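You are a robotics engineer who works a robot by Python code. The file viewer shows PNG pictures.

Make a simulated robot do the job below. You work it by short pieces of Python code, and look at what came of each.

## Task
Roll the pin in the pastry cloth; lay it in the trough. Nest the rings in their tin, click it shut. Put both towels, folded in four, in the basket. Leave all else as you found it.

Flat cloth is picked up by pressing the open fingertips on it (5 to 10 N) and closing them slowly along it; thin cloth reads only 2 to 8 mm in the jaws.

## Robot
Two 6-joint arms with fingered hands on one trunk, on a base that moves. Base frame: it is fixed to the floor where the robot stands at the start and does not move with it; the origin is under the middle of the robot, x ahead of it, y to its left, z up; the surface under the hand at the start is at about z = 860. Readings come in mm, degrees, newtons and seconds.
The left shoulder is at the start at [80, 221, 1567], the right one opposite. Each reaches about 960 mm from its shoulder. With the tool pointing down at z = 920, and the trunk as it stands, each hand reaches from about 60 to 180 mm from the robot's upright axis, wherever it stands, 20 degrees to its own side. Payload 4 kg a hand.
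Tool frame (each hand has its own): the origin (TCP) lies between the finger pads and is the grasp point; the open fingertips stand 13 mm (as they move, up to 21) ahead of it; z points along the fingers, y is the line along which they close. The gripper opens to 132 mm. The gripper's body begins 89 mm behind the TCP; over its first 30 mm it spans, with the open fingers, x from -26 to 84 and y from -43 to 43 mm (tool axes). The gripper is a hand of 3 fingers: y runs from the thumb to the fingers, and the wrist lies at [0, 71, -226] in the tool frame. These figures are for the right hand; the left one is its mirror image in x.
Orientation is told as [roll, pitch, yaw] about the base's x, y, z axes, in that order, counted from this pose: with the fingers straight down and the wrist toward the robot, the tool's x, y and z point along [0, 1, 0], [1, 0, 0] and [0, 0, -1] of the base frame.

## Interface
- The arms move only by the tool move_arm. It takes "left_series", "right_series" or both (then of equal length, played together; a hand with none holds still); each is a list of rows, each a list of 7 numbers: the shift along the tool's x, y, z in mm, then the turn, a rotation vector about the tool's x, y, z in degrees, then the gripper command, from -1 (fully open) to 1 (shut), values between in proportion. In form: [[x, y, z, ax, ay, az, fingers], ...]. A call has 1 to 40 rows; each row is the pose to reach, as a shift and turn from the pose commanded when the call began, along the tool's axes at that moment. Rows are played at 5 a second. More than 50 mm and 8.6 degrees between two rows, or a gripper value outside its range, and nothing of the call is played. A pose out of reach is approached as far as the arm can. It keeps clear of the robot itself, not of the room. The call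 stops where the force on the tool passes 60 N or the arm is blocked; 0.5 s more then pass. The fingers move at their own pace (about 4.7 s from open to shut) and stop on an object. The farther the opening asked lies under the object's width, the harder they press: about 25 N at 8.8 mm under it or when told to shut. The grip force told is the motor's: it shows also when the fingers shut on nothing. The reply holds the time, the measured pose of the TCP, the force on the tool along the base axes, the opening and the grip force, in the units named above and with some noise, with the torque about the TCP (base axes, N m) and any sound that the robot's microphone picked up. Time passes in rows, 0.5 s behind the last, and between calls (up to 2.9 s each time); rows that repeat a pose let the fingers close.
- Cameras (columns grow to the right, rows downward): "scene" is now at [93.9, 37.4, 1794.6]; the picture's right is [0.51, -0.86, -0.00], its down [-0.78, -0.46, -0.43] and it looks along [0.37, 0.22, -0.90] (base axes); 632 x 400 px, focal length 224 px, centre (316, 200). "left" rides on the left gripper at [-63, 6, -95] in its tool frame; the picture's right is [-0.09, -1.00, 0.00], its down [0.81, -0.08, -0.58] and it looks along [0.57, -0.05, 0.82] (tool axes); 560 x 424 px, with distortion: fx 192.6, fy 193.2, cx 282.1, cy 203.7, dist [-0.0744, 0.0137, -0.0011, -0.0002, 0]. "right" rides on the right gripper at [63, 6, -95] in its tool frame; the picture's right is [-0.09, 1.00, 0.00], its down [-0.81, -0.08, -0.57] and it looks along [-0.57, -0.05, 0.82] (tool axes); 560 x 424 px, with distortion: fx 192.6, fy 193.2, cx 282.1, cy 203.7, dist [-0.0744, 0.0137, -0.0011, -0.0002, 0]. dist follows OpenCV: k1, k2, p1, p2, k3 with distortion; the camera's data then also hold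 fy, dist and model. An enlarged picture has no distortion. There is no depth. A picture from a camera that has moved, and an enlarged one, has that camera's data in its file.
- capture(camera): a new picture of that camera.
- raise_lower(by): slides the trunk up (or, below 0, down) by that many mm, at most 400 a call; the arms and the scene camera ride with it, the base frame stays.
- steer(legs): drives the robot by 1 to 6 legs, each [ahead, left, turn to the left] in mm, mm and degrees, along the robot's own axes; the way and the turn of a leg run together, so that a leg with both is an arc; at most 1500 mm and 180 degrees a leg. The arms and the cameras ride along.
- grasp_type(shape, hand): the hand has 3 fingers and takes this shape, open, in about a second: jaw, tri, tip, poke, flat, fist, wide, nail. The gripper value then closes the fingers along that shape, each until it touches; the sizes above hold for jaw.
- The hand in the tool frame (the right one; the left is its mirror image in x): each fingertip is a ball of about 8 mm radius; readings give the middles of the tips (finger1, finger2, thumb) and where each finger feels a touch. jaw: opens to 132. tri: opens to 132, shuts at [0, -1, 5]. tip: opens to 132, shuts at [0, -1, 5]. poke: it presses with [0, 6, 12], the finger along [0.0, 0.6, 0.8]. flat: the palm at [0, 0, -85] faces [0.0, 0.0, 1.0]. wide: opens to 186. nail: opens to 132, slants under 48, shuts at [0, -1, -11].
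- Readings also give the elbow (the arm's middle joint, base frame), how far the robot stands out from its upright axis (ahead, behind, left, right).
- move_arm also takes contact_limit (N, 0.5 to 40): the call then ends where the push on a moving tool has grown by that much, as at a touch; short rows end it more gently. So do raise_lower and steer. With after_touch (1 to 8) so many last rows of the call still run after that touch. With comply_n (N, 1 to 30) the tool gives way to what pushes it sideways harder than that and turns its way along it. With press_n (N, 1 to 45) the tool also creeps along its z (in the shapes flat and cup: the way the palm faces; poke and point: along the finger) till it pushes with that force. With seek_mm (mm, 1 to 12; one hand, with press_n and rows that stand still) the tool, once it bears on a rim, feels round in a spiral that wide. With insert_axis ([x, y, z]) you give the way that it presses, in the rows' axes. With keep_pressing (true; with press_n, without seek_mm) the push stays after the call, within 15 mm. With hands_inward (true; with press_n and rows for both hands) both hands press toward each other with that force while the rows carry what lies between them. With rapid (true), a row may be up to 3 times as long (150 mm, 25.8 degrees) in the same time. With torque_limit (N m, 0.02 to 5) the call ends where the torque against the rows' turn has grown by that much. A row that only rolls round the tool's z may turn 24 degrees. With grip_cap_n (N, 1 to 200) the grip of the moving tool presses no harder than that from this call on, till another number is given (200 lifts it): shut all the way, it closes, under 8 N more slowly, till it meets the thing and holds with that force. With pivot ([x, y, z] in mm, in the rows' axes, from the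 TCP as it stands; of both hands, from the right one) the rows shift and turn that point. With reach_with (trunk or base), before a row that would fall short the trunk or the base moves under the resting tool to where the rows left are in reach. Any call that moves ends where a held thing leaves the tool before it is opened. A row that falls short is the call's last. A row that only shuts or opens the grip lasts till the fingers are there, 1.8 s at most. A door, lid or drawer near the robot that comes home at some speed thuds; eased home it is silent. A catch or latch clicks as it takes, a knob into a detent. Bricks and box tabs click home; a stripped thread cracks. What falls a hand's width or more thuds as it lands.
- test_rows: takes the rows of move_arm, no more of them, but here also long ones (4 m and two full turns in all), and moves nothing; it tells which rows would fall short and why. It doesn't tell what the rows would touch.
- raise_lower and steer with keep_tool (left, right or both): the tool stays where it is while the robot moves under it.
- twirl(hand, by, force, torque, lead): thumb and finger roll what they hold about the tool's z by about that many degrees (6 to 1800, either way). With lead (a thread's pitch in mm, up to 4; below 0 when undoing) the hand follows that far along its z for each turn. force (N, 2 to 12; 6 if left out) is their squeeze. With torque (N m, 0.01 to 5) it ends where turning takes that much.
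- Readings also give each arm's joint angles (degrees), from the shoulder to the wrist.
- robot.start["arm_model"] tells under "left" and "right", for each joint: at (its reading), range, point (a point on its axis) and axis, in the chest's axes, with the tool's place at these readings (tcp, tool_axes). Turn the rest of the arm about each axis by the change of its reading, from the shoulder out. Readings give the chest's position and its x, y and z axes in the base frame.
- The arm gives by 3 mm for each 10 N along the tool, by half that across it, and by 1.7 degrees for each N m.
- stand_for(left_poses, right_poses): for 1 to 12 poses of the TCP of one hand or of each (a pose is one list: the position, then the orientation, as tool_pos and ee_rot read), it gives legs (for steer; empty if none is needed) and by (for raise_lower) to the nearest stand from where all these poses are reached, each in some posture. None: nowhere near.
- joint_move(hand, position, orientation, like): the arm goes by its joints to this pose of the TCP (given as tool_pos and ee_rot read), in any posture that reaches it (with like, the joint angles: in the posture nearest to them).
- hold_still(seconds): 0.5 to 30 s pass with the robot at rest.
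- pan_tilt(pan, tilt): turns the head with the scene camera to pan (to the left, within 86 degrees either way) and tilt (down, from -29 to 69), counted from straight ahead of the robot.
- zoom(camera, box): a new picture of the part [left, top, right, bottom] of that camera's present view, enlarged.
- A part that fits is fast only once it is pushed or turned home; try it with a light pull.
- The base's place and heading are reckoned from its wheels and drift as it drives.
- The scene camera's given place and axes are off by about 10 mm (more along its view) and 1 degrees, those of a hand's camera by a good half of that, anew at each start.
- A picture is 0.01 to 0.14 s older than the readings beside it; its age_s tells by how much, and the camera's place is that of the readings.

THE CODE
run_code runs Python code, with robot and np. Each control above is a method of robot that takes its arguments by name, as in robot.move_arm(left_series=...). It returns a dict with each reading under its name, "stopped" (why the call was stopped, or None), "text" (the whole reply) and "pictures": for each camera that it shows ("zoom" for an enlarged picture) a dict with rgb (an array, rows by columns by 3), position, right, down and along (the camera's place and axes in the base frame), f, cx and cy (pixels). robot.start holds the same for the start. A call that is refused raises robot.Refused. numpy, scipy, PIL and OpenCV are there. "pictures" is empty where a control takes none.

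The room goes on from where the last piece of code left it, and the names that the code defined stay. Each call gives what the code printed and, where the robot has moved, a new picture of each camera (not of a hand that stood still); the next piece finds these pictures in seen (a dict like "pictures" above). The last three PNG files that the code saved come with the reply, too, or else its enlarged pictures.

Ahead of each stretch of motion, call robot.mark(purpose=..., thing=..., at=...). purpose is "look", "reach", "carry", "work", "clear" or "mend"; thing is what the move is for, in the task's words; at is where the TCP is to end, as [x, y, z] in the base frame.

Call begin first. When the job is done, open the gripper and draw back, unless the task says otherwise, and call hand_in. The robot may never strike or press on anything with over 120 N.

Request:
begin()

```text
The code runs in /workdir/runs/start0.
time_s: 0.0
left_tool_pos: [442.4, 593.7, 977.1]
left_ee_rot: [-0.1, 0.1, 0.0]
left_contact_force: [0.0, 0.0, 0.0]
left_torque: [0.0, 0.0, 0.0]
left_finger_gap: 131.8
left_gripper_force: 0.0
left_shape: jaw
left_fingertips: [[-12.2, 73.5, 4.6], [12.2, 73.8, 5.3], [0.2, -75.9, 3.9]]
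left_joint angles: [40.8, 31.7, 0.0, 54.1, -27.7, -115.4, -46.2]
left_elbow: [254.0, 371.0, 1268.0]
right_tool_pos: [567.4, 13.4, 977.0]
right_ee_rot: [-0.1, 0.0, 0.0]
right_contact_force: [0.0, 0.0, 0.0]
right_torque: [0.0, 0.0, 0.0]
right_finger_gap: 131.8
right_gripper_force: 0.1
right_shape: jaw
right_fingertips: [[11.9, 74.6, 4.6], [-12.5, 74.1, 5.1], [0.3, -74.7, 3.8]]
right_joint angles: [-22.7, 40.6, 0.0, 38.4, 16.0, -115.8, 24.9]
right_elbow: [332.0, -115.0, 1307.0]
trunk travel left (down, up): [-819.0, 21.0]
robot x, y, heading: [-0.1, 3.8, 0.2]
stands out: [700.0, 290.0, 650.0, 310.0]
chest position: [4.7, 2.6, 1566.7]
chest axes: [[1.0, 0.0, -0.003], [0.0, 1.0, -0.0017], [0.003, 0.0017, 1.0]]
head pan, tilt: [30.5, 64.4]
at 0 s; pictures: scene, right, left
```

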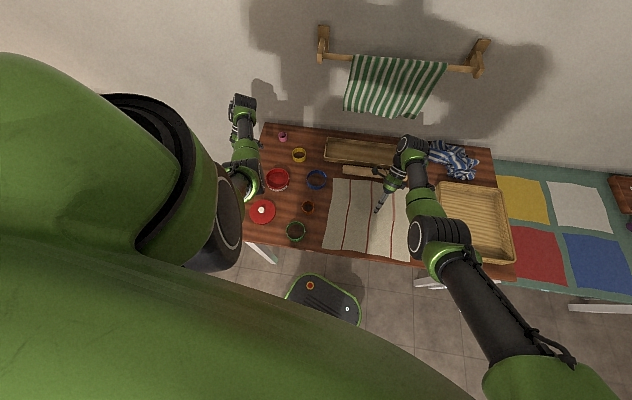

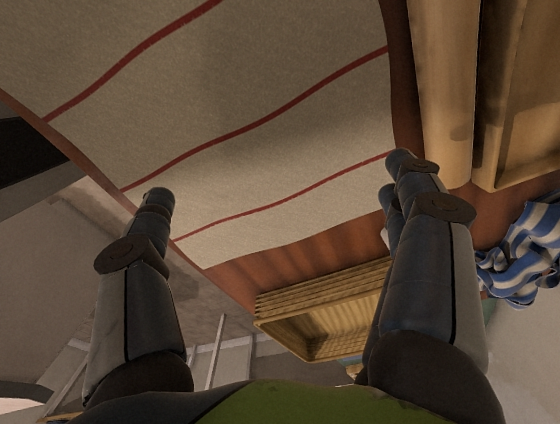

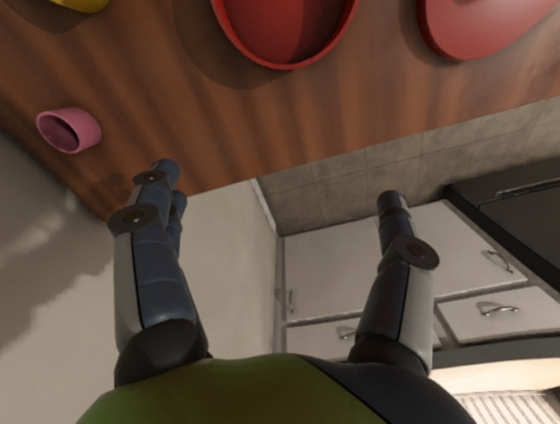

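```python
import json
print(robot.start.keys())
for k,v in robot.start.items():
    if k not in ('pictures','text'): print(k,v)
for c,p in robot.start['pictures'].items():
    print(c,{k:v for k,v in p.items() if k!='rgb'})
from PIL import Image
def Z(cam,box,name=None):
    r=robot.zoom(camera=cam,box=box)
    p=r['pictures']['zoom']
    if name: Image.fromarray(p['rgb']).save(name)
    return p
z1=Z('scene',[230,110,350,260],'z1.png')
z2=Z('scene',[310,120,430,270],'z2.png')
z3=Z('scene',[400,120,540,290],'z3.png')
print({k:(v if k!='rgb' else v.shape) for k,v in z1.items()})
```

```text
dict_keys(['stopped', 'text', 'time_s', 'left_tool_pos', 'left_ee_rot', 'left_contact_force', 'left_torque', 'left_finger_gap', 'left_gripper_force', 'left_shape', 'left_fingertips', 'left_joint angles', 'left_elbow', 'right_tool_pos', 'right_ee_rot', 'right_contact_force', 'right_torque', 'right_finger_gap', 'right_gripper_force', 'right_shape', 'right_fingertips', 'right_joint angles', 'right_elbow', 'trunk travel left (down, up)', 'robot x, y, heading', 'stands out', 'chest position', 'chest axes', 'head pan, tilt', 'pictures', 'arm_model'])
stopped None
time_s 0.0
left_tool_pos [442.4, 593.7, 977.1]
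left_ee_rot [-0.1, 0.1, 0.0]
left_contact_force [0.0, 0.0, 0.0]
left_torque [0.0, 0.0, 0.0]
left_finger_gap 131.8
left_gripper_force 0.0
left_shape jaw
left_fingertips [[-12.2, 73.5, 4.6], [12.2, 73.8, 5.3], [0.2, -75.9, 3.9]]
left_joint angles [40.8, 31.7, 0.0, 54.1, -27.7, -115.4, -46.2]
left_elbow [254.0, 371.0, 1268.0]
right_tool_pos [567.4, 13.4, 977.0]
right_ee_rot [-0.1, 0.0, 0.0]
right_contact_force [0.0, 0.0, 0.0]
right_torque [0.0, 0.0, 0.0]
right_finger_gap 131.8
right_gripper_force 0.1
right_shape jaw
right_fingertips [[11.9, 74.6, 4.6], [-12.5, 74.1, 5.1], [0.3, -74.7, 3.8]]
right_joint angles [-22.7, 40.6, 0.0, 38.4, 16.0, -115.8, 24.9]
right_elbow [332.0, -115.0, 1307.0]
trunk travel left (down, up) [-819.0, 21.0]
robot x, y, heading [-0.1, 3.8, 0.2]
stands out [700.0, 290.0, 650.0, 310.0]
chest position [4.7, 2.6, 1566.7]
chest axes [[1.0, 0.0, -0.003], [0.0, 1.0, -0.0017], [0.003, 0.0017, 1.0]]
head pan, tilt [30.5, 64.4]
arm_model {'left': {'at': [40.82, 31.72, 0.0, 54.14, -27.66, -115.37, -46.18], 'range': [[-107.0, 107.0], [-66.0, 124.0], [0.0, 0.0], [2.0, 147.0], [-164.0, 164.0], [-115.0, 115.0], [-172.0, 172.0]], 'point': [[75.0, 218.0, 104.3], [75.3, 218.2, 0.7], [120.3, 257.0, -94.8], [249.8, 368.7, -297.5], [330.5, 438.3, -342.9], [506.1, 590.0, -358.9], [461.3, 590.1, -412.8]], 'axis': [[-0.003, -0.0017, 1.0], [0.6537, -0.7567, 0.0007], [0.0, 0.0, 0.0], [0.6537, -0.7567, 0.0007], [-0.755, -0.6521, 0.0688], [0.5551, -0.6914, -0.4625], [0.639, -0.0016, 0.7692]], 'slides': [False, False, False, False, False, False, False], 'tcp': [436.5, 590.5, -584.9], 'tool_axes': [[0.0, 1.0, 0.002], [1.0, 0.0, 0.0049], [0.0049, 0.002, -1.0]]}, 'right': {'at': [-22.74, 40.61, 0.0, 38.43, 15.98, -115.75, 24.89], 'range': [[-107.0, 107.0], [-66.0, 124.0], [0.0, 0.0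], [2.0, 147.0], [-164.0, 164.0], [-115.0, 115.0], [-172.0, 172.0]], 'point': [[75.0, -223.6, 103.6], [75.3, -223.4, 0.0], [143.1, -195.0, -85.2], [327.7, -117.5, -259.1], [420.3, -78.7, -316.8], [631.0, 9.6, -360.2], [586.3, 9.8, -414.1]], 'axis': [[0.003, 0.0017, -1.0], [0.3866, -0.9223, -0.0004], [0.0, 0.0, 0.0], [0.3866, -0.9223, -0.0004], [0.906, 0.3798, -0.1868], [0.3241, -0.9064, -0.2708], [-0.6388, 0.0014, -0.7694]], 'slides': [False, False, False, False, False, False, False], 'tcp': [561.5, 10.1, -586.2], 'tool_axes': [[-0.0004, 1.0, 0.0022], [1.0, 0.0004, 0.0052], [0.0052, 0.0022, -1.0]]}}
scene {'position': array([  93.9,   37.4, 1794.6]), 'right': array([ 5.068e-01, -8.621e-01, -1.000e-04]), 'down': array([-0.779 , -0.4579, -0.4283]), 'along': array([ 0.3692,  0.2171, -0.9036]), 'f': 223.8, 'cx': 316.0, 'cy': 200.0, 'age_s': 0.044}
right {'position': array([ 572.9,   76.1, 1072.4]), 'right': array([ 9.956e-01, -9.300e-02, -4.000e-04]), 'down': array([-0.0759, -0.8135,  0.5766]), 'along': array([-0.054 , -0.5741, -0.817 ]), 'f': 192.6, 'cx': 282.1, 'cy': 203.7, 'fy': 193.2, 'dist': array([-0.0744,  0.0137, -0.0011, -0.0002,  0.    ]), 'model': 'radial', 'age_s': 0.046}
left {'position': array([ 449.1,  529.1, 1072.6]), 'right': array([-0.9958, -0.0919,  0.0011]), 'down': array([-0.0747,  0.8158,  0.5736]), 'along': array([-0.0536,  0.571 , -0.8192]), 'f': 192.6, 'cx': 282.1, 'cy': 203.7, 'fy': 193.2, 'dist': array([-0.0744,  0.0137, -0.0011, -0.0002,  0.    ]), 'model': 'radial', 'age_s': 0.032}
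{'position': array([  93.9,   37.4, 1794.6]), 'right': array([ 5.068e-01, -8.621e-01, -1.000e-04]), 'down': array([-0.779 , -0.4579, -0.4283]), 'along': array([ 0.3692,  0.2171, -0.9036]), 'f': 596.9, 'cx': 385.3, 'cy': 240.0, 'age_s': 0.044, 'rgb': (400, 632, 3)}
at 0 s; pictures: z1.png, z2.png, z3.png
```

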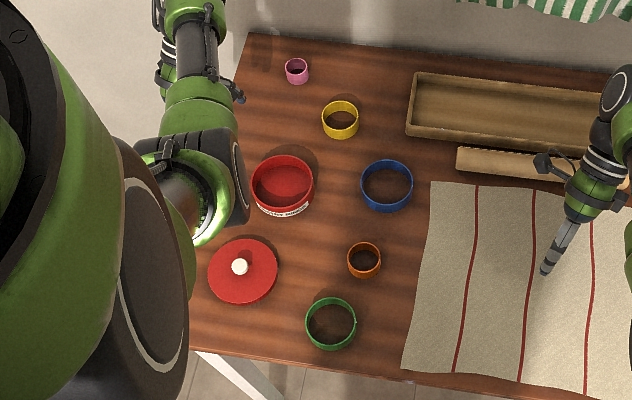

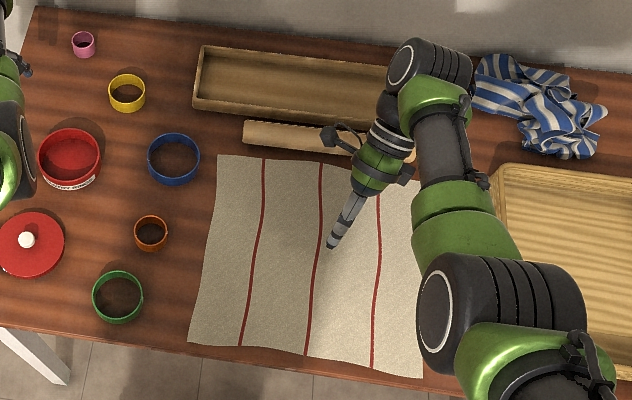

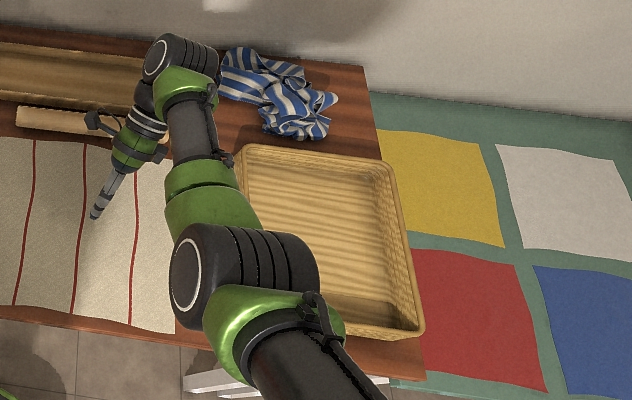

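```python
import cv2
def ray(p,u,v):
    if 'dist' in p and p.get('dist') is not None:
        K=np.array([[p['f'],0,p['cx']],[0,p['fy'],p['cy']],[0,0,1]])
        xy=cv2.undistortPointsIter(np.array([[[u,v]]],float),K,np.array(p['dist'],float),None,None,(cv2.TERM_CRITERIA_COUNT|cv2.TERM_CRITERIA_EPS,100,1e-9))[0,0]
        x,y=xy
    else:
        x=(u-p['cx'])/p['f'];y=(v-p['cy'])/p.get('fy',p['f'])
    d=np.array(p['right'])*x+np.array(p['down'])*y+np.array(p['along'])
    return np.array(p['position'],float),d/np.linalg.norm(d)
def hit(p,u,v,z=860):
    o,d=ray(p,u,v); t=(z-o[2])/d[2]; return o+t*d
def proj(p,P):
    P=np.atleast_2d(np.array(P,float))-np.array(p['position'])
    x=P@p['right']/(P@p['along']);y=P@p['down']/(P@p['along'])
    if 'dist' in p and p.get('dist') is not None:
        k1,k2,p1,p2,k3=p['dist'];r2=x*x+y*y;s=1+k1*r2+k2*r2**2+k3*r2**3
        x,y=x*s+2*p1*x*y+p2*(r2+2*x*x),y*s+p1*(r2+2*y*y)+2*p2*x*y
    return np.stack([x*p['f']+p['cx'],y*p.get('fy',p['f'])+p['cy']],1)
def ortho(p,xr,yr,z=860,res=1.0,name=None,grid=50):
    # picture: up = +x, left = +y
    xs=np.arange(xr[1],xr[0],-res);ys=np.arange(yr[1],yr[0],-res)
    X,Y=np.meshgrid(xs,ys,indexing='ij')
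    P=np.stack([X.ravel(),Y.ravel(),np.full(X.size,z)],1)
    uv=proj(p,P).astype(np.float32)
    bad=((P-p['position'])@p['along'])<1
    uv[bad]=-10
    im=cv2.remap(p['rgb'],uv[:,0].reshape(X.shape),uv[:,1].reshape(X.shape),cv2.INTER_CUBIC)
    im=np.ascontiguousarray(im)
    if grid:
        ov=im.copy()
        for x in np.arange(np.ceil(xr[0]/grid)*grid,xr[1],grid):
            r=int(round((xr[1]-x)/res));cv2.line(ov,(0,r),(im.shape[1],r),(0,255,255),1);cv2.putText(im,str(int(x)),(2,r-2),0,0.38,(0,255,255),1)
        for y in np.arange(np.ceil(yr[0]/grid)*grid,yr[1],grid):
            c=int(round((yr[1]-y)/res));cv2.line(ov,(c,0),(c,im.shape[0]),(0,255,255),1);cv2.putText(im,str(int(y)),(c+2,11),0,0.38,(0,255,255),1)
        im=cv2.addWeighted(im,0.8,ov,0.2,0)
    if name: Image.fromarray(im).save(name)
    return im
S0=robot.start['pictures']['scene']
zz=Z('scene',[300,10,510,140],'z1.png')
zb=Z('scene',[230,100,540,296])
ortho(zb,(200,950),(-700,750),res=1.0,name='o1.png')
z4=Z('scene',[440,130,632,330],'z2.png')
```

```text
at 0 s; pictures: z1.png, o1.png, z2.png
```

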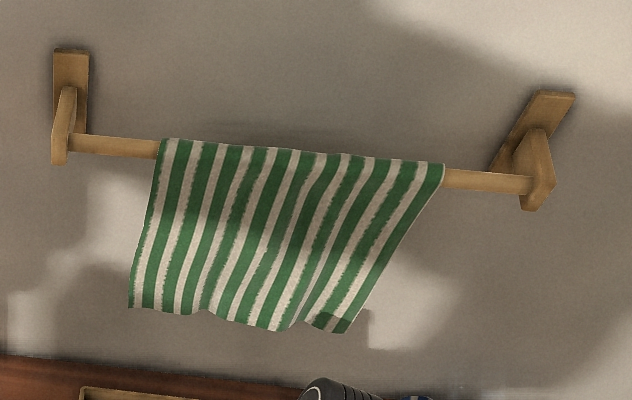

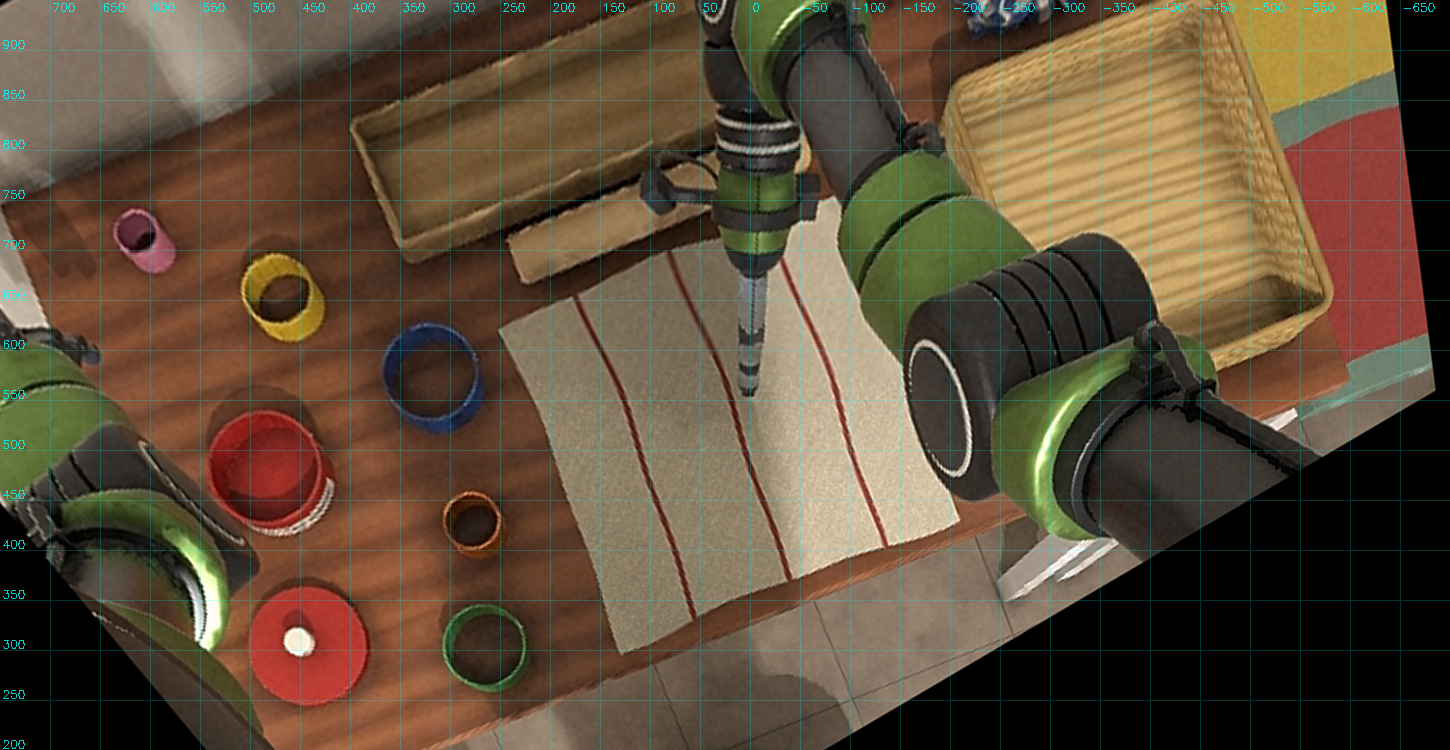

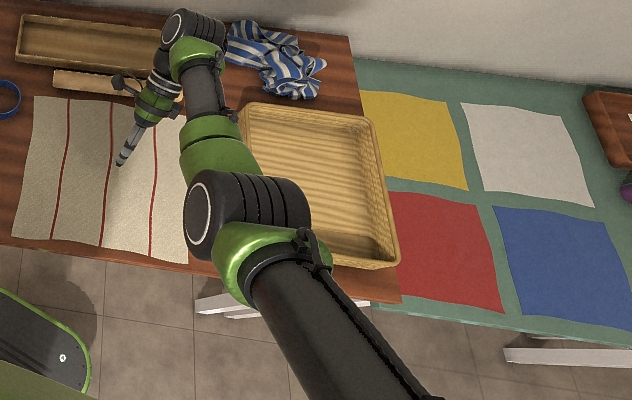

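```python
za=Z('scene',[240,160,345,227],'z1.png')
zb2=Z('scene',[240,185,345,252],'z2.png')
zc=Z('scene',[255,120,360,187],'z3.png')
```

```text
at 0 s; pictures: z1.png, z2.png, z3.png
```

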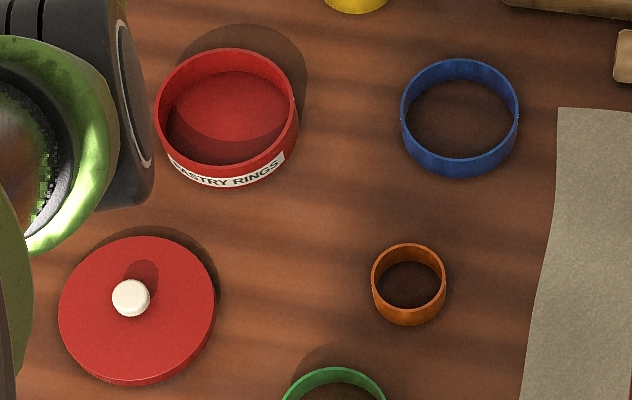

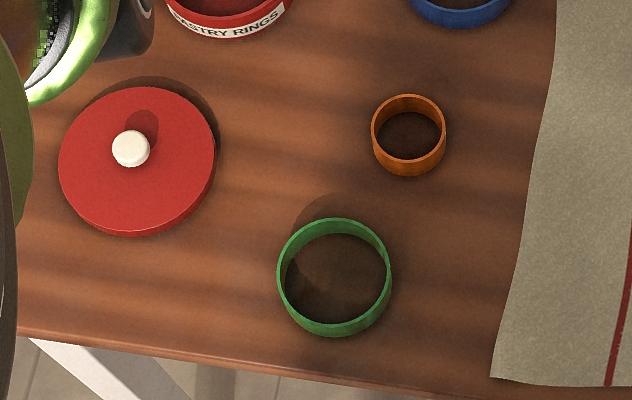

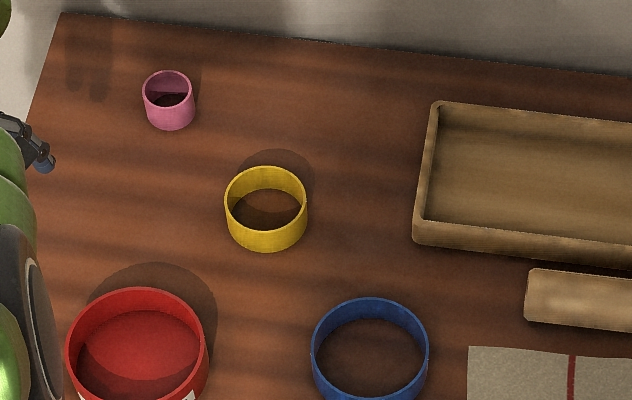

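```python
zd=Z('scene',[315,125,420,192],'z1.png')
ze=Z('scene',[405,128,510,195],'z2.png')
zf=Z('right',[340,0,560,320],'z3.png')
```

```text
at 0 s; pictures: z1.png, z2.png, z3.png
```

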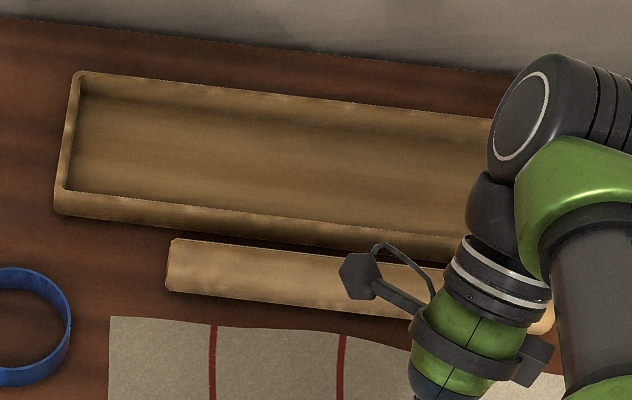

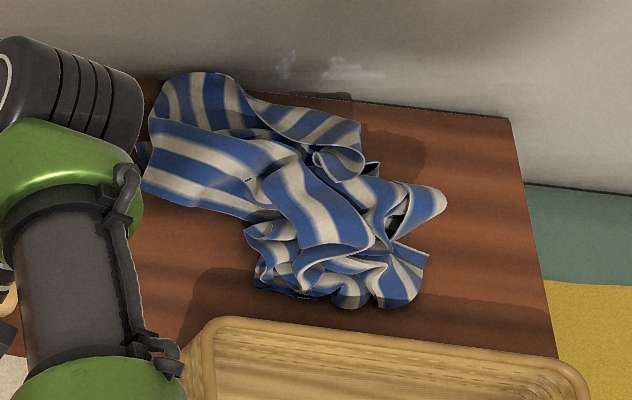

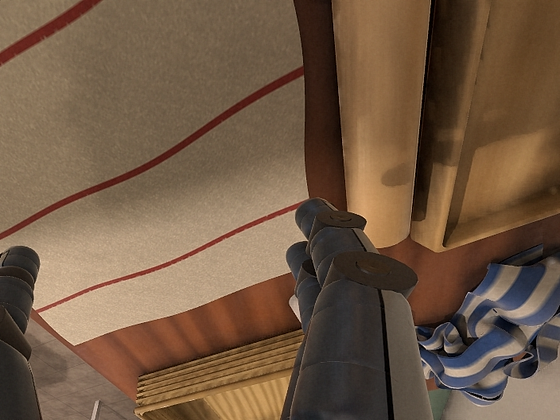

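```python
print('far left',hit(zc,62,12),'far',hit(zc,630,75),'far right',hit(ze,510,118),'right edge',hit(ze,558,355))
print('front',hit(zb2,20,335),hit(zb2,420,392), hit(z4,401,302), hit(z4,100,258))
```

```text
far left [744.40473347 747.5460389  860.        ] far [943.00072764 260.8487645  860.        ] far right [1192.73304603 -365.12200794  860.        ] right edge [ 970.41438192 -449.53733562  860.        ]
front [151.65455493 431.77785262 860.        ] [261.25922039 165.28434061 860.        ] [ 571.72274437 -598.89518428  860.        ] [348.65347852 -51.002707   860.        ]
at 0 s; pictures: none, as the robot has not moved
```

```python
from scipy.spatial.transform import Rotation as Rot
TH=22.05
def Rz(a): return Rot.from_euler('z',a,degrees=True).as_matrix()
RT=Rz(TH); T0=np.zeros(3)
def B(p): return np.array(p,float)@RT.T+T0      # table->base
def T(p): return (np.array(p,float)-T0)@RT        # base->table
def hitT(p,u,v,z=860): return T(hit(p,u,v,z))
def camT(p):
    q=dict(p); q['position']=T(p['position'])
    for k in('right','down','along'): q[k]=np.array(p[k])@RT
    return q
def orthoT(p,xr,yr,z=860,res=1.0,name=None,grid=50): return ortho(camT(p),xr,yr,z,res,name,grid)
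def mosaic(cam,box,k=4):
    # high-res picture of a box, from tiles
    l,t,r,b=box; w=632/k;h=400/k
    tiles=[]
    y=t
    while y<b:
        x=l
        while x<r:
            x0=min(x,632-w);y0=min(y,400-h)
            tiles.append(robot.zoom(camera=cam,box=[x0,y0,x0+w,y0+h])['pictures']['zoom']); x+=w-4
        y+=h-4
    return tiles
def orthoM(tiles,xr,yr,z=860,res=1.0,name=None,grid=50):
    out=None
    for p in tiles:
        q=dict(p); im=orthoT(q,xr,yr,z,res,None,0)
        q['rgb']=np.full_like(p['rgb'],255); m=orthoT(q,xr,yr,z,res,None,0)[...,0]>=255
        m=cv2.erode(m.astype(np.uint8),np.ones((3,3)))>0
        if out is None: out=im
        else: out[m]=im[m]
    im=np.ascontiguousarray(out)
    if grid:
        ov=im.copy()
        for x in np.arange(np.ceil(xr[0]/grid)*grid,xr[1],grid):
            r=int(round((xr[1]-x)/res));cv2.line(ov,(0,r),(im.shape[1],r),(0,255,255),1)
        for y in np.arange(np.ceil(yr[0]/grid)*grid,yr[1],grid):
            c=int(round((yr[1]-y)/res));cv2.line(ov,(c,0),(c,im.shape[0]),(0,255,255),1)
        im=cv2.addWeighted(im,0.82,ov,0.18,0)
        for x in np.arange(np.ceil(xr[0]/grid)*grid,xr[1],grid):
            r=int(round((xr[1]-x)/res));cv2.putText(im,str(int(x)),(2,r-2),0,0.38,(0,255,255),1)
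        for y in np.arange(np.ceil(yr[0]/grid)*grid,yr[1],grid):
            c=int(round((yr[1]-y)/res));cv2.putText(im,str(int(y)),(c+2,11),0,0.38,(0,255,255),1)
    if name: Image.fromarray(im).save(name)
    return im
tiles0=mosaic('scene',[225,105,530,290],4)
orthoM(tiles0,(250,1030),(-850,500),name='o1.png')
orthoT(robot.start['pictures']['right'],(250,1030),(-700,0),name='o2.png')
orthoT(robot.start['pictures']['left'],(250,900),(150,600),name='o3.png');
```

```text
at 0 s; pictures: o1.png, o2.png, o3.png
```

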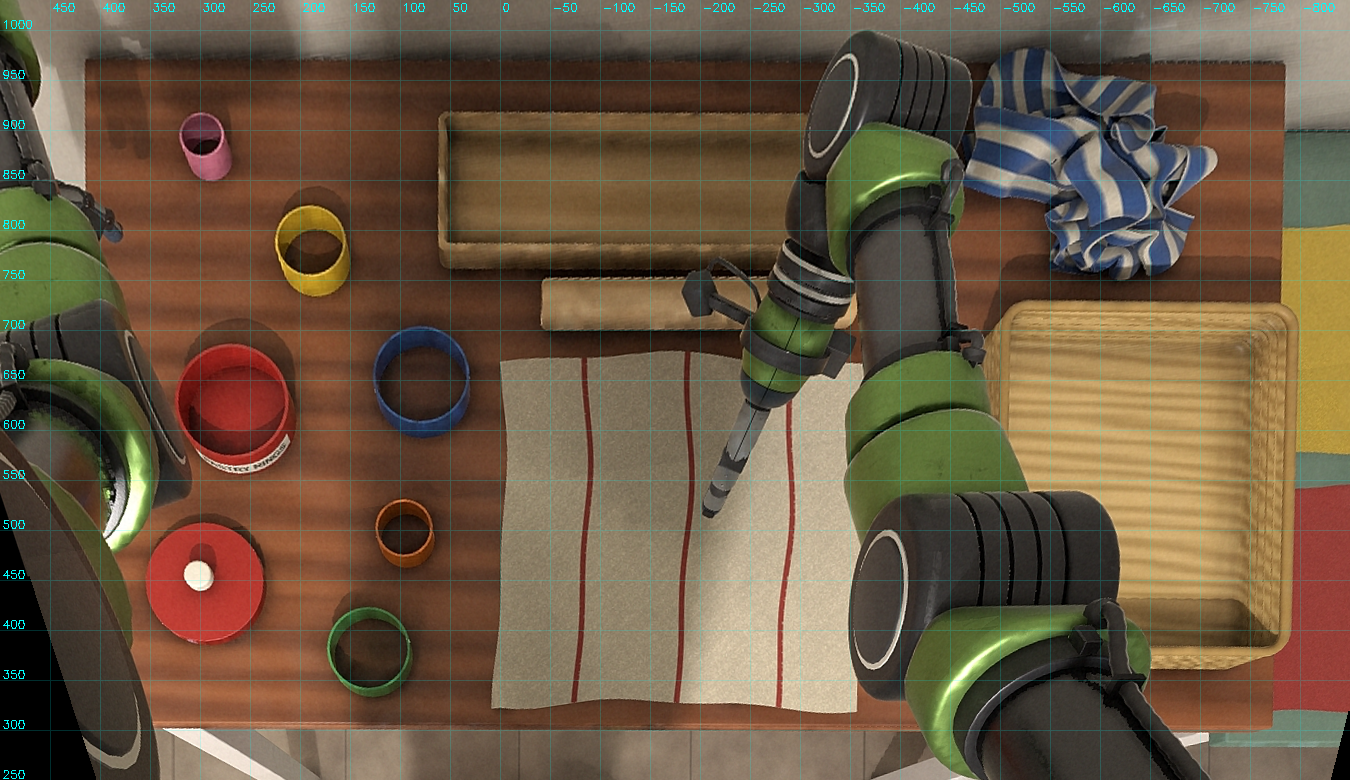

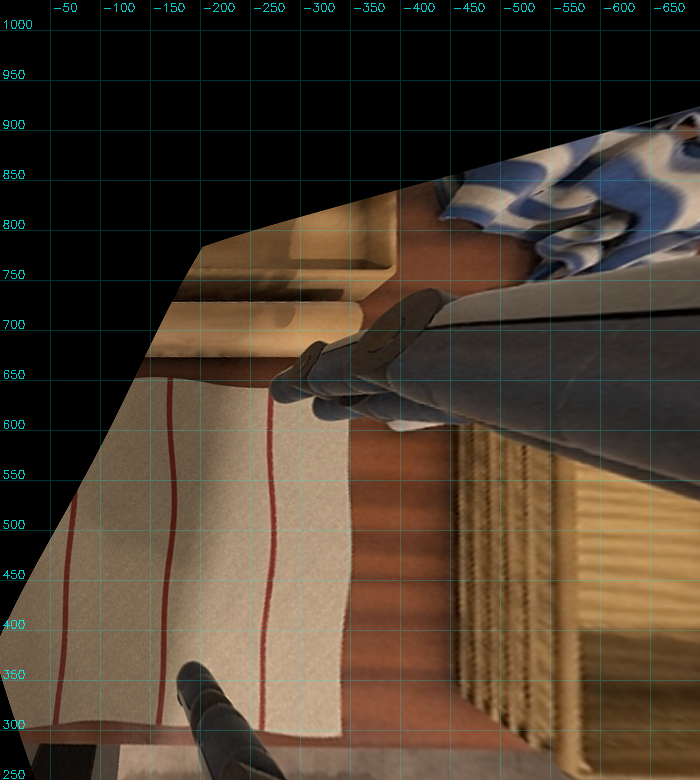

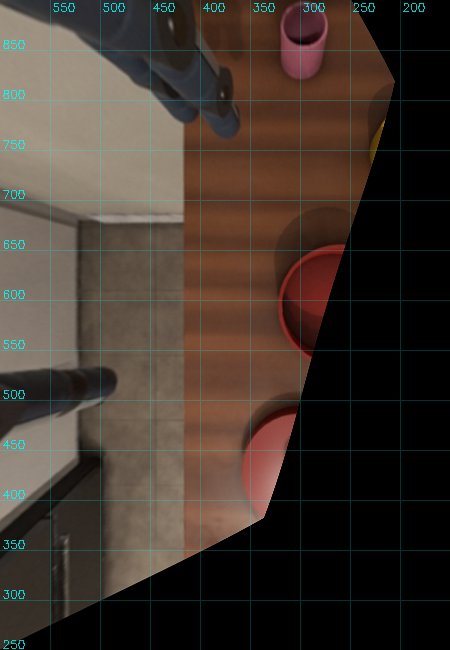

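```python
from scipy.optimize import least_squares
AM=robot.start['arm_model']
R0=np.array([[0,1,0],[1,0,0],[0,0,-1]],float).T
def rpy2R(rpy): return Rot.from_euler('xyz',rpy,degrees=True).as_matrix()@R0
def R2rpy(R): return Rot.from_matrix(R@R0.T).as_euler('xyz',degrees=True)
def _rot(ax,a):
    x,y,z=ax;c=np.cos(a);s=np.sin(a);C=1-c
    return np.array([[c+x*x*C,x*y*C-z*s,x*z*C+y*s],[y*x*C+z*s,c+y*y*C,y*z*C-x*s],[z*x*C-y*s,z*y*C+x*s,c+z*z*C]])
JI=[0,1,3,4,5,6]
MOD={}
for h in('left','right'):
    m=AM[h]; ax=np.array(m['axis']);n=np.linalg.norm(ax,axis=1);n[n==0]=1
    U,_,Vt=np.linalg.svd(np.array(m['tool_axes']).T)
    MOD[h]=dict(at=np.array(m['at'])[JI],pt=np.array(m['point'])[JI],ax=(ax/n[:,None])[JI],tcp=np.array(m['tcp']),R=U@Vt,rng=np.array(m['range'],float)[JI])
def fk(h,q,full=False):
    m=MOD[h];R=np.eye(3);t=np.zeros(3);pts=[];axs=[]
    for i in range(6):
        pts.append(R@m['pt'][i]+t);axs.append(R@m['ax'][i])
        Ri=_rot(m['ax'][i],np.radians(q[i]-m['at'][i]))
        t=t+R@(m['pt'][i]-Ri@m['pt'][i]);R=R@Ri
    if full: return R@m['tcp']+t,R@m['R'],np.array(pts),np.array(axs)
    return R@m['tcp']+t,R@m['R']
def ik(h,p,R,q0,lim=True,it=60):
    m=MOD[h];q=np.array(q0,float)
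    for k in range(it):
        pp,RR,pts,axs=fk(h,q,True)
        e=np.r_[p-pp,200*Rot.from_matrix(R@RR.T).as_rotvec()]
        if np.linalg.norm(e)<0.05: break
        J=np.vstack([np.cross(axs,pp-pts).T,200*axs.T])
        dq=np.degrees(np.linalg.solve(J.T@J+25*np.eye(6),J.T@e))
        s=np.abs(dq).max()
        if s>25:dq*=25/s
        q=q+dq
        if lim:q=np.clip(q,m['rng'][:,0],m['rng'][:,1])
    return q,np.linalg.norm(e)
def margin(h,q): r=MOD[h]['rng'];return np.minimum(q-r[:,0],r[:,1]-q).min()
# chest frame: robot-aligned, origin at chest
def reach(h,x,y,z,rpy,cz,q0=None,lim=False):
    q0=MOD[h]['at'] if q0 is None else q0
    return ik(h,np.array([x-4.7,y,z-cz]),rpy2R(rpy),q0,lim)
np.set_printoptions(precision=1,suppress=True,linewidth=200)
for cz in(1567,1450,1350,1250):
    print('chest',cz)
    for yaw in (0,45,90,135,170,-45,-90):
        s=''
        for x in(320,420,520,620,720,820):
            q=MOD['right']['at']
            for yy in np.linspace(0,yaw,5): q,e=reach('right',x,-120,870,[0,0,yy],cz,q)
            s+=f' | {x}: '+('X' if e>1 else f'{q[2]:.0f},{q[3]:.0f},{q[4]:.0f},{q[5]:.0f}')
        print(yaw,s)
```

```text
chest 1567
0  | 320: 87,13,-118,21 | 420: 69,10,-117,16 | 520: 38,8,-107,11 | 620: X | 720: X | 820: X
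45  | 320: 87,-12,-119,-19 | 420: 70,-16,-115,-26 | 520: 42,-18,-105,-27 | 620: X | 720: X | 820: X
90  | 320: 91,-32,-104,-55 | 420: 78,-35,-99,-62 | 520: 56,-37,-91,-64 | 620: X | 720: X | 820: X
135  | 320: 97,-41,-78,-87 | 420: 87,-40,-72,-97 | 520: 70,-40,-66,-101 | 620: 42,-43,-57,-97 | 720: X | 820: X
170  | 320: 101,-35,-52,-120 | 420: 91,-28,-49,-134 | 520: 76,-24,-46,-141 | 620: -29,-114,-16,-47 | 720: X | 820: X
-45  | 320: 91,33,-103,56 | 420: 75,32,-104,54 | 520: 50,30,-99,49 | 620: X | 720: X | 820: X
-90  | 320: 98,41,-76,88 | 420: 84,41,-79,88 | 520: 65,41,-78,85 | 620: 1,49,-58,63 | 720: X | 820: X
chest 1450
0  | 320: 108,17,-137,27 | 420: 92,13,-137,21 | 520: 70,10,-132,15 | 620: 29,7,-115,10 | 720: X | 820: X
45  | 320: 108,-16,-138,-25 | 420: 93,-21,-134,-34 | 520: 72,-22,-128,-36 | 620: 36,-21,-113,-33 | 720: X | 820: X
90  | 320: 113,-37,-120,-67 | 420: 100,-39,-115,-75 | 520: 82,-39,-109,-77 | 620: 56,-38,-99,-74 | 720: X | 820: X
135  | 320: 119,-40,-92,-100 | 420: 108,-38,-87,-110 | 520: 93,-37,-82,-114 | 620: 72,-36,-75,-114 | 720: -12,-53,-44,-84 | 820: X
170  | 320: 123,-29,-67,-131 | 420: 113,-23,-66,-144 | 520: 99,-19,-64,-150 | 620: 79,-18,-59,-152 | 720: -26,-63,-15,-101 | 820: X
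-45  | 320: 113,37,-119,68 | 420: 98,36,-121,66 | 520: 77,34,-118,61 | 620: 46,31,-108,53 | 720: X | 820: X
-90  | 320: 119,40,-91,101 | 420: 106,40,-94,101 | 520: 89,40,-93,98 | 620: 65,40,-88,93 | 720: X | 820: X
chest 1350
0  | 320: 122,27,-153,38 | 420: 106,20,-153,29 | 520: 85,14,-147,20 | 620: 56,9,-136,14 | 720: X | 820: X
45  | 320: 122,-25,-154,-36 | 420: 107,-30,-149,-45 | 520: 87,-29,-142,-46 | 620: 59,-26,-131,-42 | 720: X | 820: X
90  | 320: 127,-45,-133,-81 | 420: 113,-46,-127,-88 | 520: 96,-44,-121,-89 | 620: 73,-41,-112,-86 | 720: 32,-39,-96,-76 | 820: X
135  | 320: 134,-42,-106,-111 | 420: 122,-39,-100,-120 | 520: 107,-36,-95,-124 | 620: 87,-35,-88,-123 | 720: 59,-35,-78,-119 | 820: X
170  | 320: 138,-27,-83,-140 | 420: 127,-21,-82,-151 | 520: 112,-17,-80,-155 | 620: 93,-16,-75,-157 | 720: -44,-70,-14,-94 | 820: X
-45  | 320: 127,46,-132,83 | 420: 111,45,-133,79 | 520: 92,41,-131,73 | 620: 65,36,-123,64 | 720: X | 820: X
-90  | 320: 134,41,-105,112 | 420: 120,42,-107,112 | 520: 102,42,-106,109 | 620: 80,41,-101,104 | 720: -22,46,-63,69 | 820: X
chest 1250
0  | 320: 132,63,-167,77 | 420: 115,42,-167,53 | 520: 94,23,-161,31 | 620: 68,12,-150,18 | 720: X | 820: X
45  | 320: 132,-63,-168,-75 | 420: 116,-54,-161,-71 | 520: 96,-43,-154,-62 | 620: 71,-34,-144,-53 | 720: X | 820: X
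90  | 320: 137,-64,-145,-105 | 420: 123,-58,-138,-106 | 520: 105,-52,-131,-103 | 620: 83,-47,-122,-97 | 720: -26,-39,-79,-61 | 820: X
135  | 320: 145,-48,-121,-127 | 420: 132,-42,-114,-133 | 520: 116,-38,-108,-133 | 620: 96,-35,-100,-132 | 720: -47,-55,-43,-82 | 820: X
170  | 320: 151,-27,-103,-150 | 420: 137,-21,-101,-157 | 520: 121,-17,-96,-160 | 620: 103,-15,-89,-161 | 720: -55,-59,-16,-105 | 820: 41,-14,-61,-158
-45  | 320: 137,63,-144,106 | 420: 120,60,-144,99 | 520: 101,52,-141,89 | 620: 76,44,-134,76 | 720: 33,34,-119,60 | 820: X
-90  | 320: 145,47,-120,128 | 420: 130,48,-120,126 | 520: 111,46,-117,121 | 620: 90,43,-111,114 | 720: 60,41,-102,104 | 820: X
at 0 s; pictures: none, as the robot has not moved
```

```python
zg=Z('scene',[220,220,480,385],'z1.png')
zh=Z('right',[0,60,300,424],'z2.png')
zi=Z('left',[240,60,560,424],'z3.png')
for z in (150,250,350): print(z,[hit(S0,*uv,z) for uv in [(287,295),(305,274),(330,283),(360,303),(360,325)]])
print('legs', hitT(S0,275,262,0), hitT(S0,415,284,0), hitT(S0,570,307,0))
```

```text
150 [array([ 52.8, 241.1, 150. ]), array([230.3, 207.4, 150. ]), array([267.3,  27.1, 150. ]), array([ 258.7, -206.3,  150. ]), array([ 142.5, -262.1,  150. ])]
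250 [array([ 55.3, 228.7, 250. ]), array([222. , 197.1, 250. ]), array([256.7,  27.7, 250. ]), array([ 248.7, -191.5,  250. ]), array([ 139.5, -243.9,  250. ])]
350 [array([ 57.8, 216.3, 350. ]), array([213.7, 186.8, 350. ]), array([246.2,  28.4, 350. ]), array([ 238.7, -176.7,  350. ]), array([ 136.5, -225.7,  350. ])]
legs [363.2 363.3   0. ] [ 358.7 -716.4    0. ] [  363.5 -1819.1     0. ]
at 0 s; pictures: z1.png, z2.png, z3.png
```

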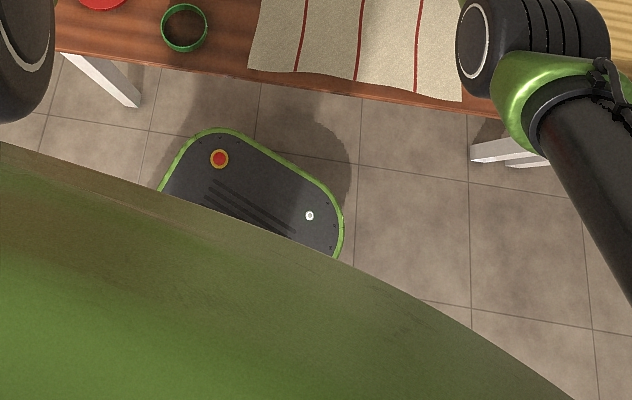

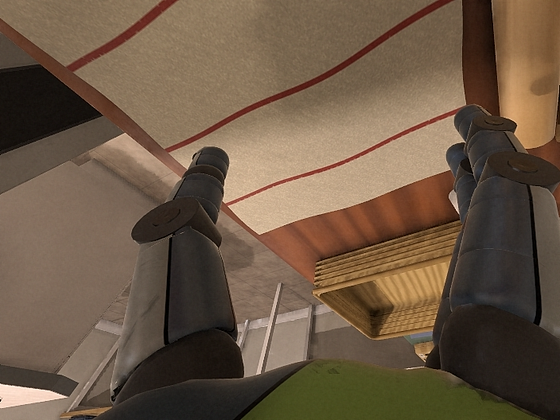

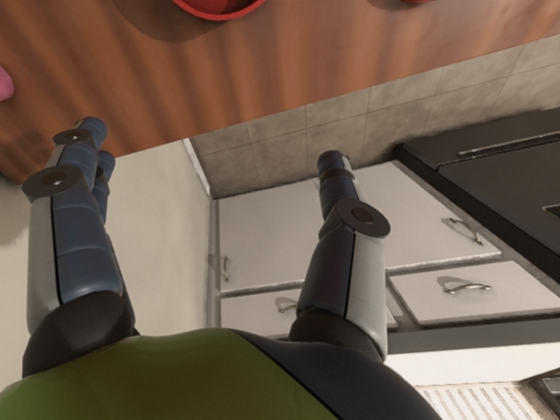

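```python
def Rtool(yaw=0,tilt=0,side=0):
    # table frame: yaw about z first (tool down), then tilt so that the fingers point forward (+u) by tilt, side: fingers point to +v
    return Rot.from_euler('x',side,degrees=True).as_matrix()@Rot.from_euler('y',-tilt,degrees=True).as_matrix()@Rz(yaw)@R0
def tryik(h,P,R,ru,rv,cz,q0=None,lim=False):
    q0=MOD[h]['at'] if q0 is None else q0
    return ik(h,np.array([P[0]-ru-4.7,P[1]-rv,P[2]-cz]),R,q0,lim)
cases=[('pick',(686,-190,881),Rtool(0,12)),('pick20',(686,-190,881),Rtool(0,20)),('place',(415,-170,884),Rtool(0,12)),('pinch',(340,-295,873),Rtool(0,0)),('lift',(400,-295,940),Rtool(0,15)),
('flat0',(405,-280,952),Rtool(0,80)),('flat1',(750,-280,952),Rtool(0,80)),('roll',(660,-165,886),Rtool(0,12)),('trough',(800,-165,895),Rtool(0,15))]
for ru in(30,80,140,200):
  for cz in (1588,1500):
    print('ru',ru,'cz',cz)
    for n,P,R in cases:
        q,e=tryik('right',P,R,ru,-165,cz)
        print('   ',n,q,'X' if e>1 else '', round(margin('right',q)))
```

```text
ru 30 cz 1588
    pick [-18.3  58.2 -11.6   8.  -71.4  13.9] X -14
    pick20 [-19.3  54.9  -7.1   6.5 -66.7  15.7] X -9
    place [ -33.7    3.7   76.    15.6 -103.3   34.2]  12
    pinch [ -17.2   -7.5   84.5   12.1 -115.4   18.6]  0
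    lift [ -17.3  -10.2  100.4    7.9 -114.1   19. ]  1
    flat0 [-52.2 -30.   94.  -44.3 -46.5  78.6]  36
    flat1 [-14.1  17.8  46.4 -20.5 -26.7  29.3]  44
    roll [-21.3  57.8 -11.6   9.4 -71.1  16.1] X -14
    trough [-17.7  62.9 -11.6   6.3 -71.1  14.2] X -14
ru 30 cz 1500
    pick [-18.3  61.5  -6.3   8.2 -81.9  15.2] X -8
    pick20 [-19.3  42.3  31.3   6.5 -92.7  18.6]  22
    place [ -33.7    1.6   93.4   17.2 -117.9   38.8]  -3
    pinch [ -17.2  -10.3  102.1   14.3 -129.9   22.7]  -15
    lift [ -17.3   -9.9  114.8    9.2 -128.7   21.5]  -14
    flat0 [-52.1 -35.8 112.9 -37.4 -56.4  67.6]  30
    flat1 [-14.1  10.8  72.2 -12.9 -44.8  20.1]  70
    roll [-21.3  52.4  12.1   9.8 -90.9  19.2]  10
    trough [-17.7  68.3 -11.6   6.5 -77.4  14.7] X -14
ru 80 cz 1588
    pick [-19.9  54.5  -7.7   9.  -73.3  15.2] X -10
    pick20 [-21.   43.3  12.6   7.2 -74.9  18. ] X 11
    place [ -38.3   -2.7   83.3   17.4 -102.8   38.8]  12
    pinch [ -20.4  -14.5   90.8   14.2 -114.    21.8]  1
    lift [ -20.5  -17.4  106.5    9.2 -112.6   22.2]  2
    flat0 [-72.7 -33.   95.3 -45.9 -58.4  96.3]  33
    flat1 [-15.9   8.1  60.  -20.  -30.9  29.6]  58
    roll [-23.2  33.4  35.4  10.3 -94.1  21.5] X 21
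    trough [-18.9  61.2 -11.6   7.1 -70.4  15. ] X -14
ru 80 cz 1500
    pick [ -19.9   36.8   41.2    9.5 -104.6   20.1]  10
    pick20 [ -21.    29.    54.7    7.2 -102.6   21.5]  12
    place [ -38.3   -4.6  100.1   19.1 -117.    43.8]  -2
    pinch [ -20.4  -17.4  108.2   16.5 -128.    26.2]  -13
    lift [ -20.5  -17.3  121.1   10.6 -127.1   25.2]  -12
    flat0 [-72.6 -39.2 114.2 -41.4 -67.5  86.4]  27
    flat1 [-15.9   2.8  82.1 -13.9 -47.1  21.8]  65
    roll [ -23.1   32.4   49.7   11.2 -108.    24.2]  7
    trough [-19.   66.8 -11.6   7.3 -77.   15.7] X -14
ru 140 cz 1588
    pick [-22.1  31.5  34.5  10.2 -92.4  20.2]  23
    pick20 [-23.5  23.1  48.8   7.8 -90.5  22.3]  24
    place [ -45.2   -9.5   90.1   19.9 -100.6   45.5]  14
    pinch [ -26.1  -22.5   96.8   17.6 -110.6   26.9]  4
    lift [ -26.2  -25.8  112.3   11.4 -109.1   27.8]  6
    flat0 [-103.8  -33.3   95.5  -39.6  -77.2  118.1]  3
    flat1 [-18.7  -1.5  71.6 -21.8 -33.7  32.9]  64
    roll [-25.8  26.7  43.7  11.8 -96.1  24.4]  19
    trough [-20.7  59.1 -11.6   8.2 -69.4  16.1] X -14
ru 140 cz 1500
    pick [ -22.1   23.9   62.7   11.  -112.7   24. ]  2
    pick20 [ -23.5   18.3   71.3    8.2 -108.1   24.8]  7
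    place [ -45.2  -11.4  106.7   21.5 -114.4   50.9]  1
    pinch [ -26.1  -25.9  114.2   19.9 -123.8   31.9]  -9
    lift [ -26.2  -26.3  127.4   12.9 -123.3   31.2]  -8
    flat0 [-103.7  -39.5  114.4  -38.5  -86.9  110. ]  3
    flat1 [-18.7  -6.   91.7 -16.  -48.5  25.2]  55
    roll [ -25.8   21.2   67.7   12.9 -114.1   28.5]  1
    trough [-20.7  64.1  -9.9   8.5 -77.6  17.1] X -12
ru 200 cz 1588
    pick [ -24.8   17.8   56.7   11.6 -100.3   24.3]  15
    pick20 [-26.6  12.1  64.9   8.9 -95.2  26.1]  20
    place [-54.4 -15.3  95.1  22.7 -96.7  53.7]  18
    pinch [ -35.6  -29.7  101.    22.8 -104.6   34.8]  10
    lift [ -35.8  -33.6  116.7   14.7 -103.5   36.7]  12
    flat0 [-128.8  -29.8   94.   -29.9  -91.6  135.3]  -22
    flat1 [-22.6 -10.1  80.1 -25.4 -35.2  38.9]  56
    roll [ -29.1   15.2   61.4   13.4 -101.4   28.8]  14
    trough [-22.8  46.5  10.2   9.3 -80.2  19.4] X 8
ru 200 cz 1500
    pick [ -24.9   14.1   77.1   12.7 -116.6   28. ]  -2
    pick20 [ -26.7    9.2   83.7    9.4 -110.9   28.7]  4
    place [ -54.4  -17.4  111.7   24.  -109.9   59.6]  5
    pinch [ -35.6  -33.9  118.6   24.8 -116.9   40.6]  -2
    lift [ -35.8  -35.2  132.2   16.1 -117.    40.6]  -2
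    flat0 [-128.7  -35.6  112.9  -30.8 -102.9  128.6]  -22
    flat1 [-22.6 -14.5  99.5 -19.1 -49.   30.5]  48
    roll [ -29.1   12.1   80.7   14.8 -117.1   33. ]  -2
    trough [ -22.8   33.6   49.4    9.8 -106.2   23.7]  9
at 0 s; pictures: none, as the robot has not moved
```

```python
last=robot.start
def upd(r):
    global last
    last=r; return r
def poseB(h,r=None):
    r=r or last
    return np.array(r[h+'_tool_pos'],float),rpy2R(r[h+'_ee_rot'])
def row(p0,Rr0,p,R,g):
    return [*(Rr0.T@(np.array(p)-p0)),*np.degrees(Rot.from_matrix(Rr0.T@R).as_rotvec()),g]
p0,Rr0=poseB('right')
for x,z in [(150,870),(100,870),(50,870),(0,870),(-50,870),(-100,870)]:
    rr=robot.test_rows(right_series=[row(p0,Rr0,[300,0,z],Rtool(90,0),1),row(p0,Rr0,[x,0,z],Rtool(90,0),1)])
    print(x,z,rr['text'])
print(rr.keys())
```

```text
150 870 right hand would fall short: row 1, 2 (row 1: joint 5 at its end (1 is at the shoulder); short by 286.0 mm and 89.0 degrees; no clear posture reaches the last pose from here; it does with the base 0.0 mm ahead and 100.0 to the left; it does with the tool turned by [11.0, 11.0, 0.0] degrees about the base axes; with reach_with the robot looks for a place from which the rows are in reach)
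right fingertips at the last pose, as now bent (base frame): [[136.0, 73.0, 866.0], [160.0, 73.0, 866.0], [148.0, -76.0, 867.0]]
100 870 right hand would fall short: row 1, 2 (row 1: joint 5 at its end (1 is at the shoulder); short by 286.0 mm and 89.0 degrees; no clear posture reaches the last pose from here; it does with the base -71.0 mm ahead and 71.0 to the left; it does with the tool turned by [11.0, 11.0, 0.0] degrees about the base axes; with reach_with the robot looks for a place from which the rows are in reach)
right fingertips at the last pose, as now bent (base frame): [[86.0, 73.0, 866.0], [110.0, 73.0, 866.0], [98.0, -76.0, 867.0]]
50 870 right hand would fall short: row 1, 2 (row 1: joint 5 at its end (1 is at the shoulder); short by 286.0 mm and 89.0 degrees; no clear posture reaches the last pose from here; it does with the base -141.0 mm ahead and 141.0 to the left; it does with the tool turned by [11.0, 11.0, 0.0] degrees about the base axes; with reach_with the robot looks for a place from which the rows are in reach)
right fingertips at the last pose, as now bent (base frame): [[36.0, 73.0, 866.0], [60.0, 73.0, 866.0], [48.0, -76.0, 867.0]]
0 870 right hand would fall short: row 1, 2 (row 1: joint 5 at its end (1 is at the shoulder); short by 286.0 mm and 89.0 degrees; no clear posture reaches the last pose from here; it does with the base -141.0 mm ahead and 141.0 to the left; it does with the tool turned by [-21.0, 21.0, 0.0] degrees about the base axes; with reach_with the robot looks for a place from which the rows are in reach)
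right fingertips at the last pose, as now bent (base frame): [[-14.0, 73.0, 866.0], [10.0, 73.0, 866.0], [-2.0, -76.0, 867.0]]
-50 870 right hand would fall short: row 1, 2 (row 1: joint 5 at its end (1 is at the shoulder); short by 286.0 mm and 89.0 degrees; no clear posture reaches the last pose from here; it does with the base -141.0 mm ahead and 141.0 to the left; with reach_with the robot looks for a place from which the rows are in reach)
right fingertips at the last pose, as now bent (base frame): [[-64.0, 73.0, 866.0], [-40.0, 73.0, 866.0], [-52.0, -76.0, 867.0]]
-100 870 right hand would fall short: row 1, 2 (row 1: joint 5 at its end (1 is at the shoulder); short by 286.0 mm and 89.0 degrees; no clear posture reaches the last pose from here; it does with the base -141.0 mm ahead and 141.0 to the left; with reach_with the robot looks for a place from which the rows are in reach)
right fingertips at the last pose, as now bent (base frame): [[-114.0, 73.0, 866.0], [-90.0, 73.0, 866.0], [-102.0, -76.0, 867.0]]
dict_keys(['stopped', 'text', 'right hand would fall short', 'right fingertips at the last pose, as now bent (base frame)', 'pictures'])
at 0 s; pictures: scene
```

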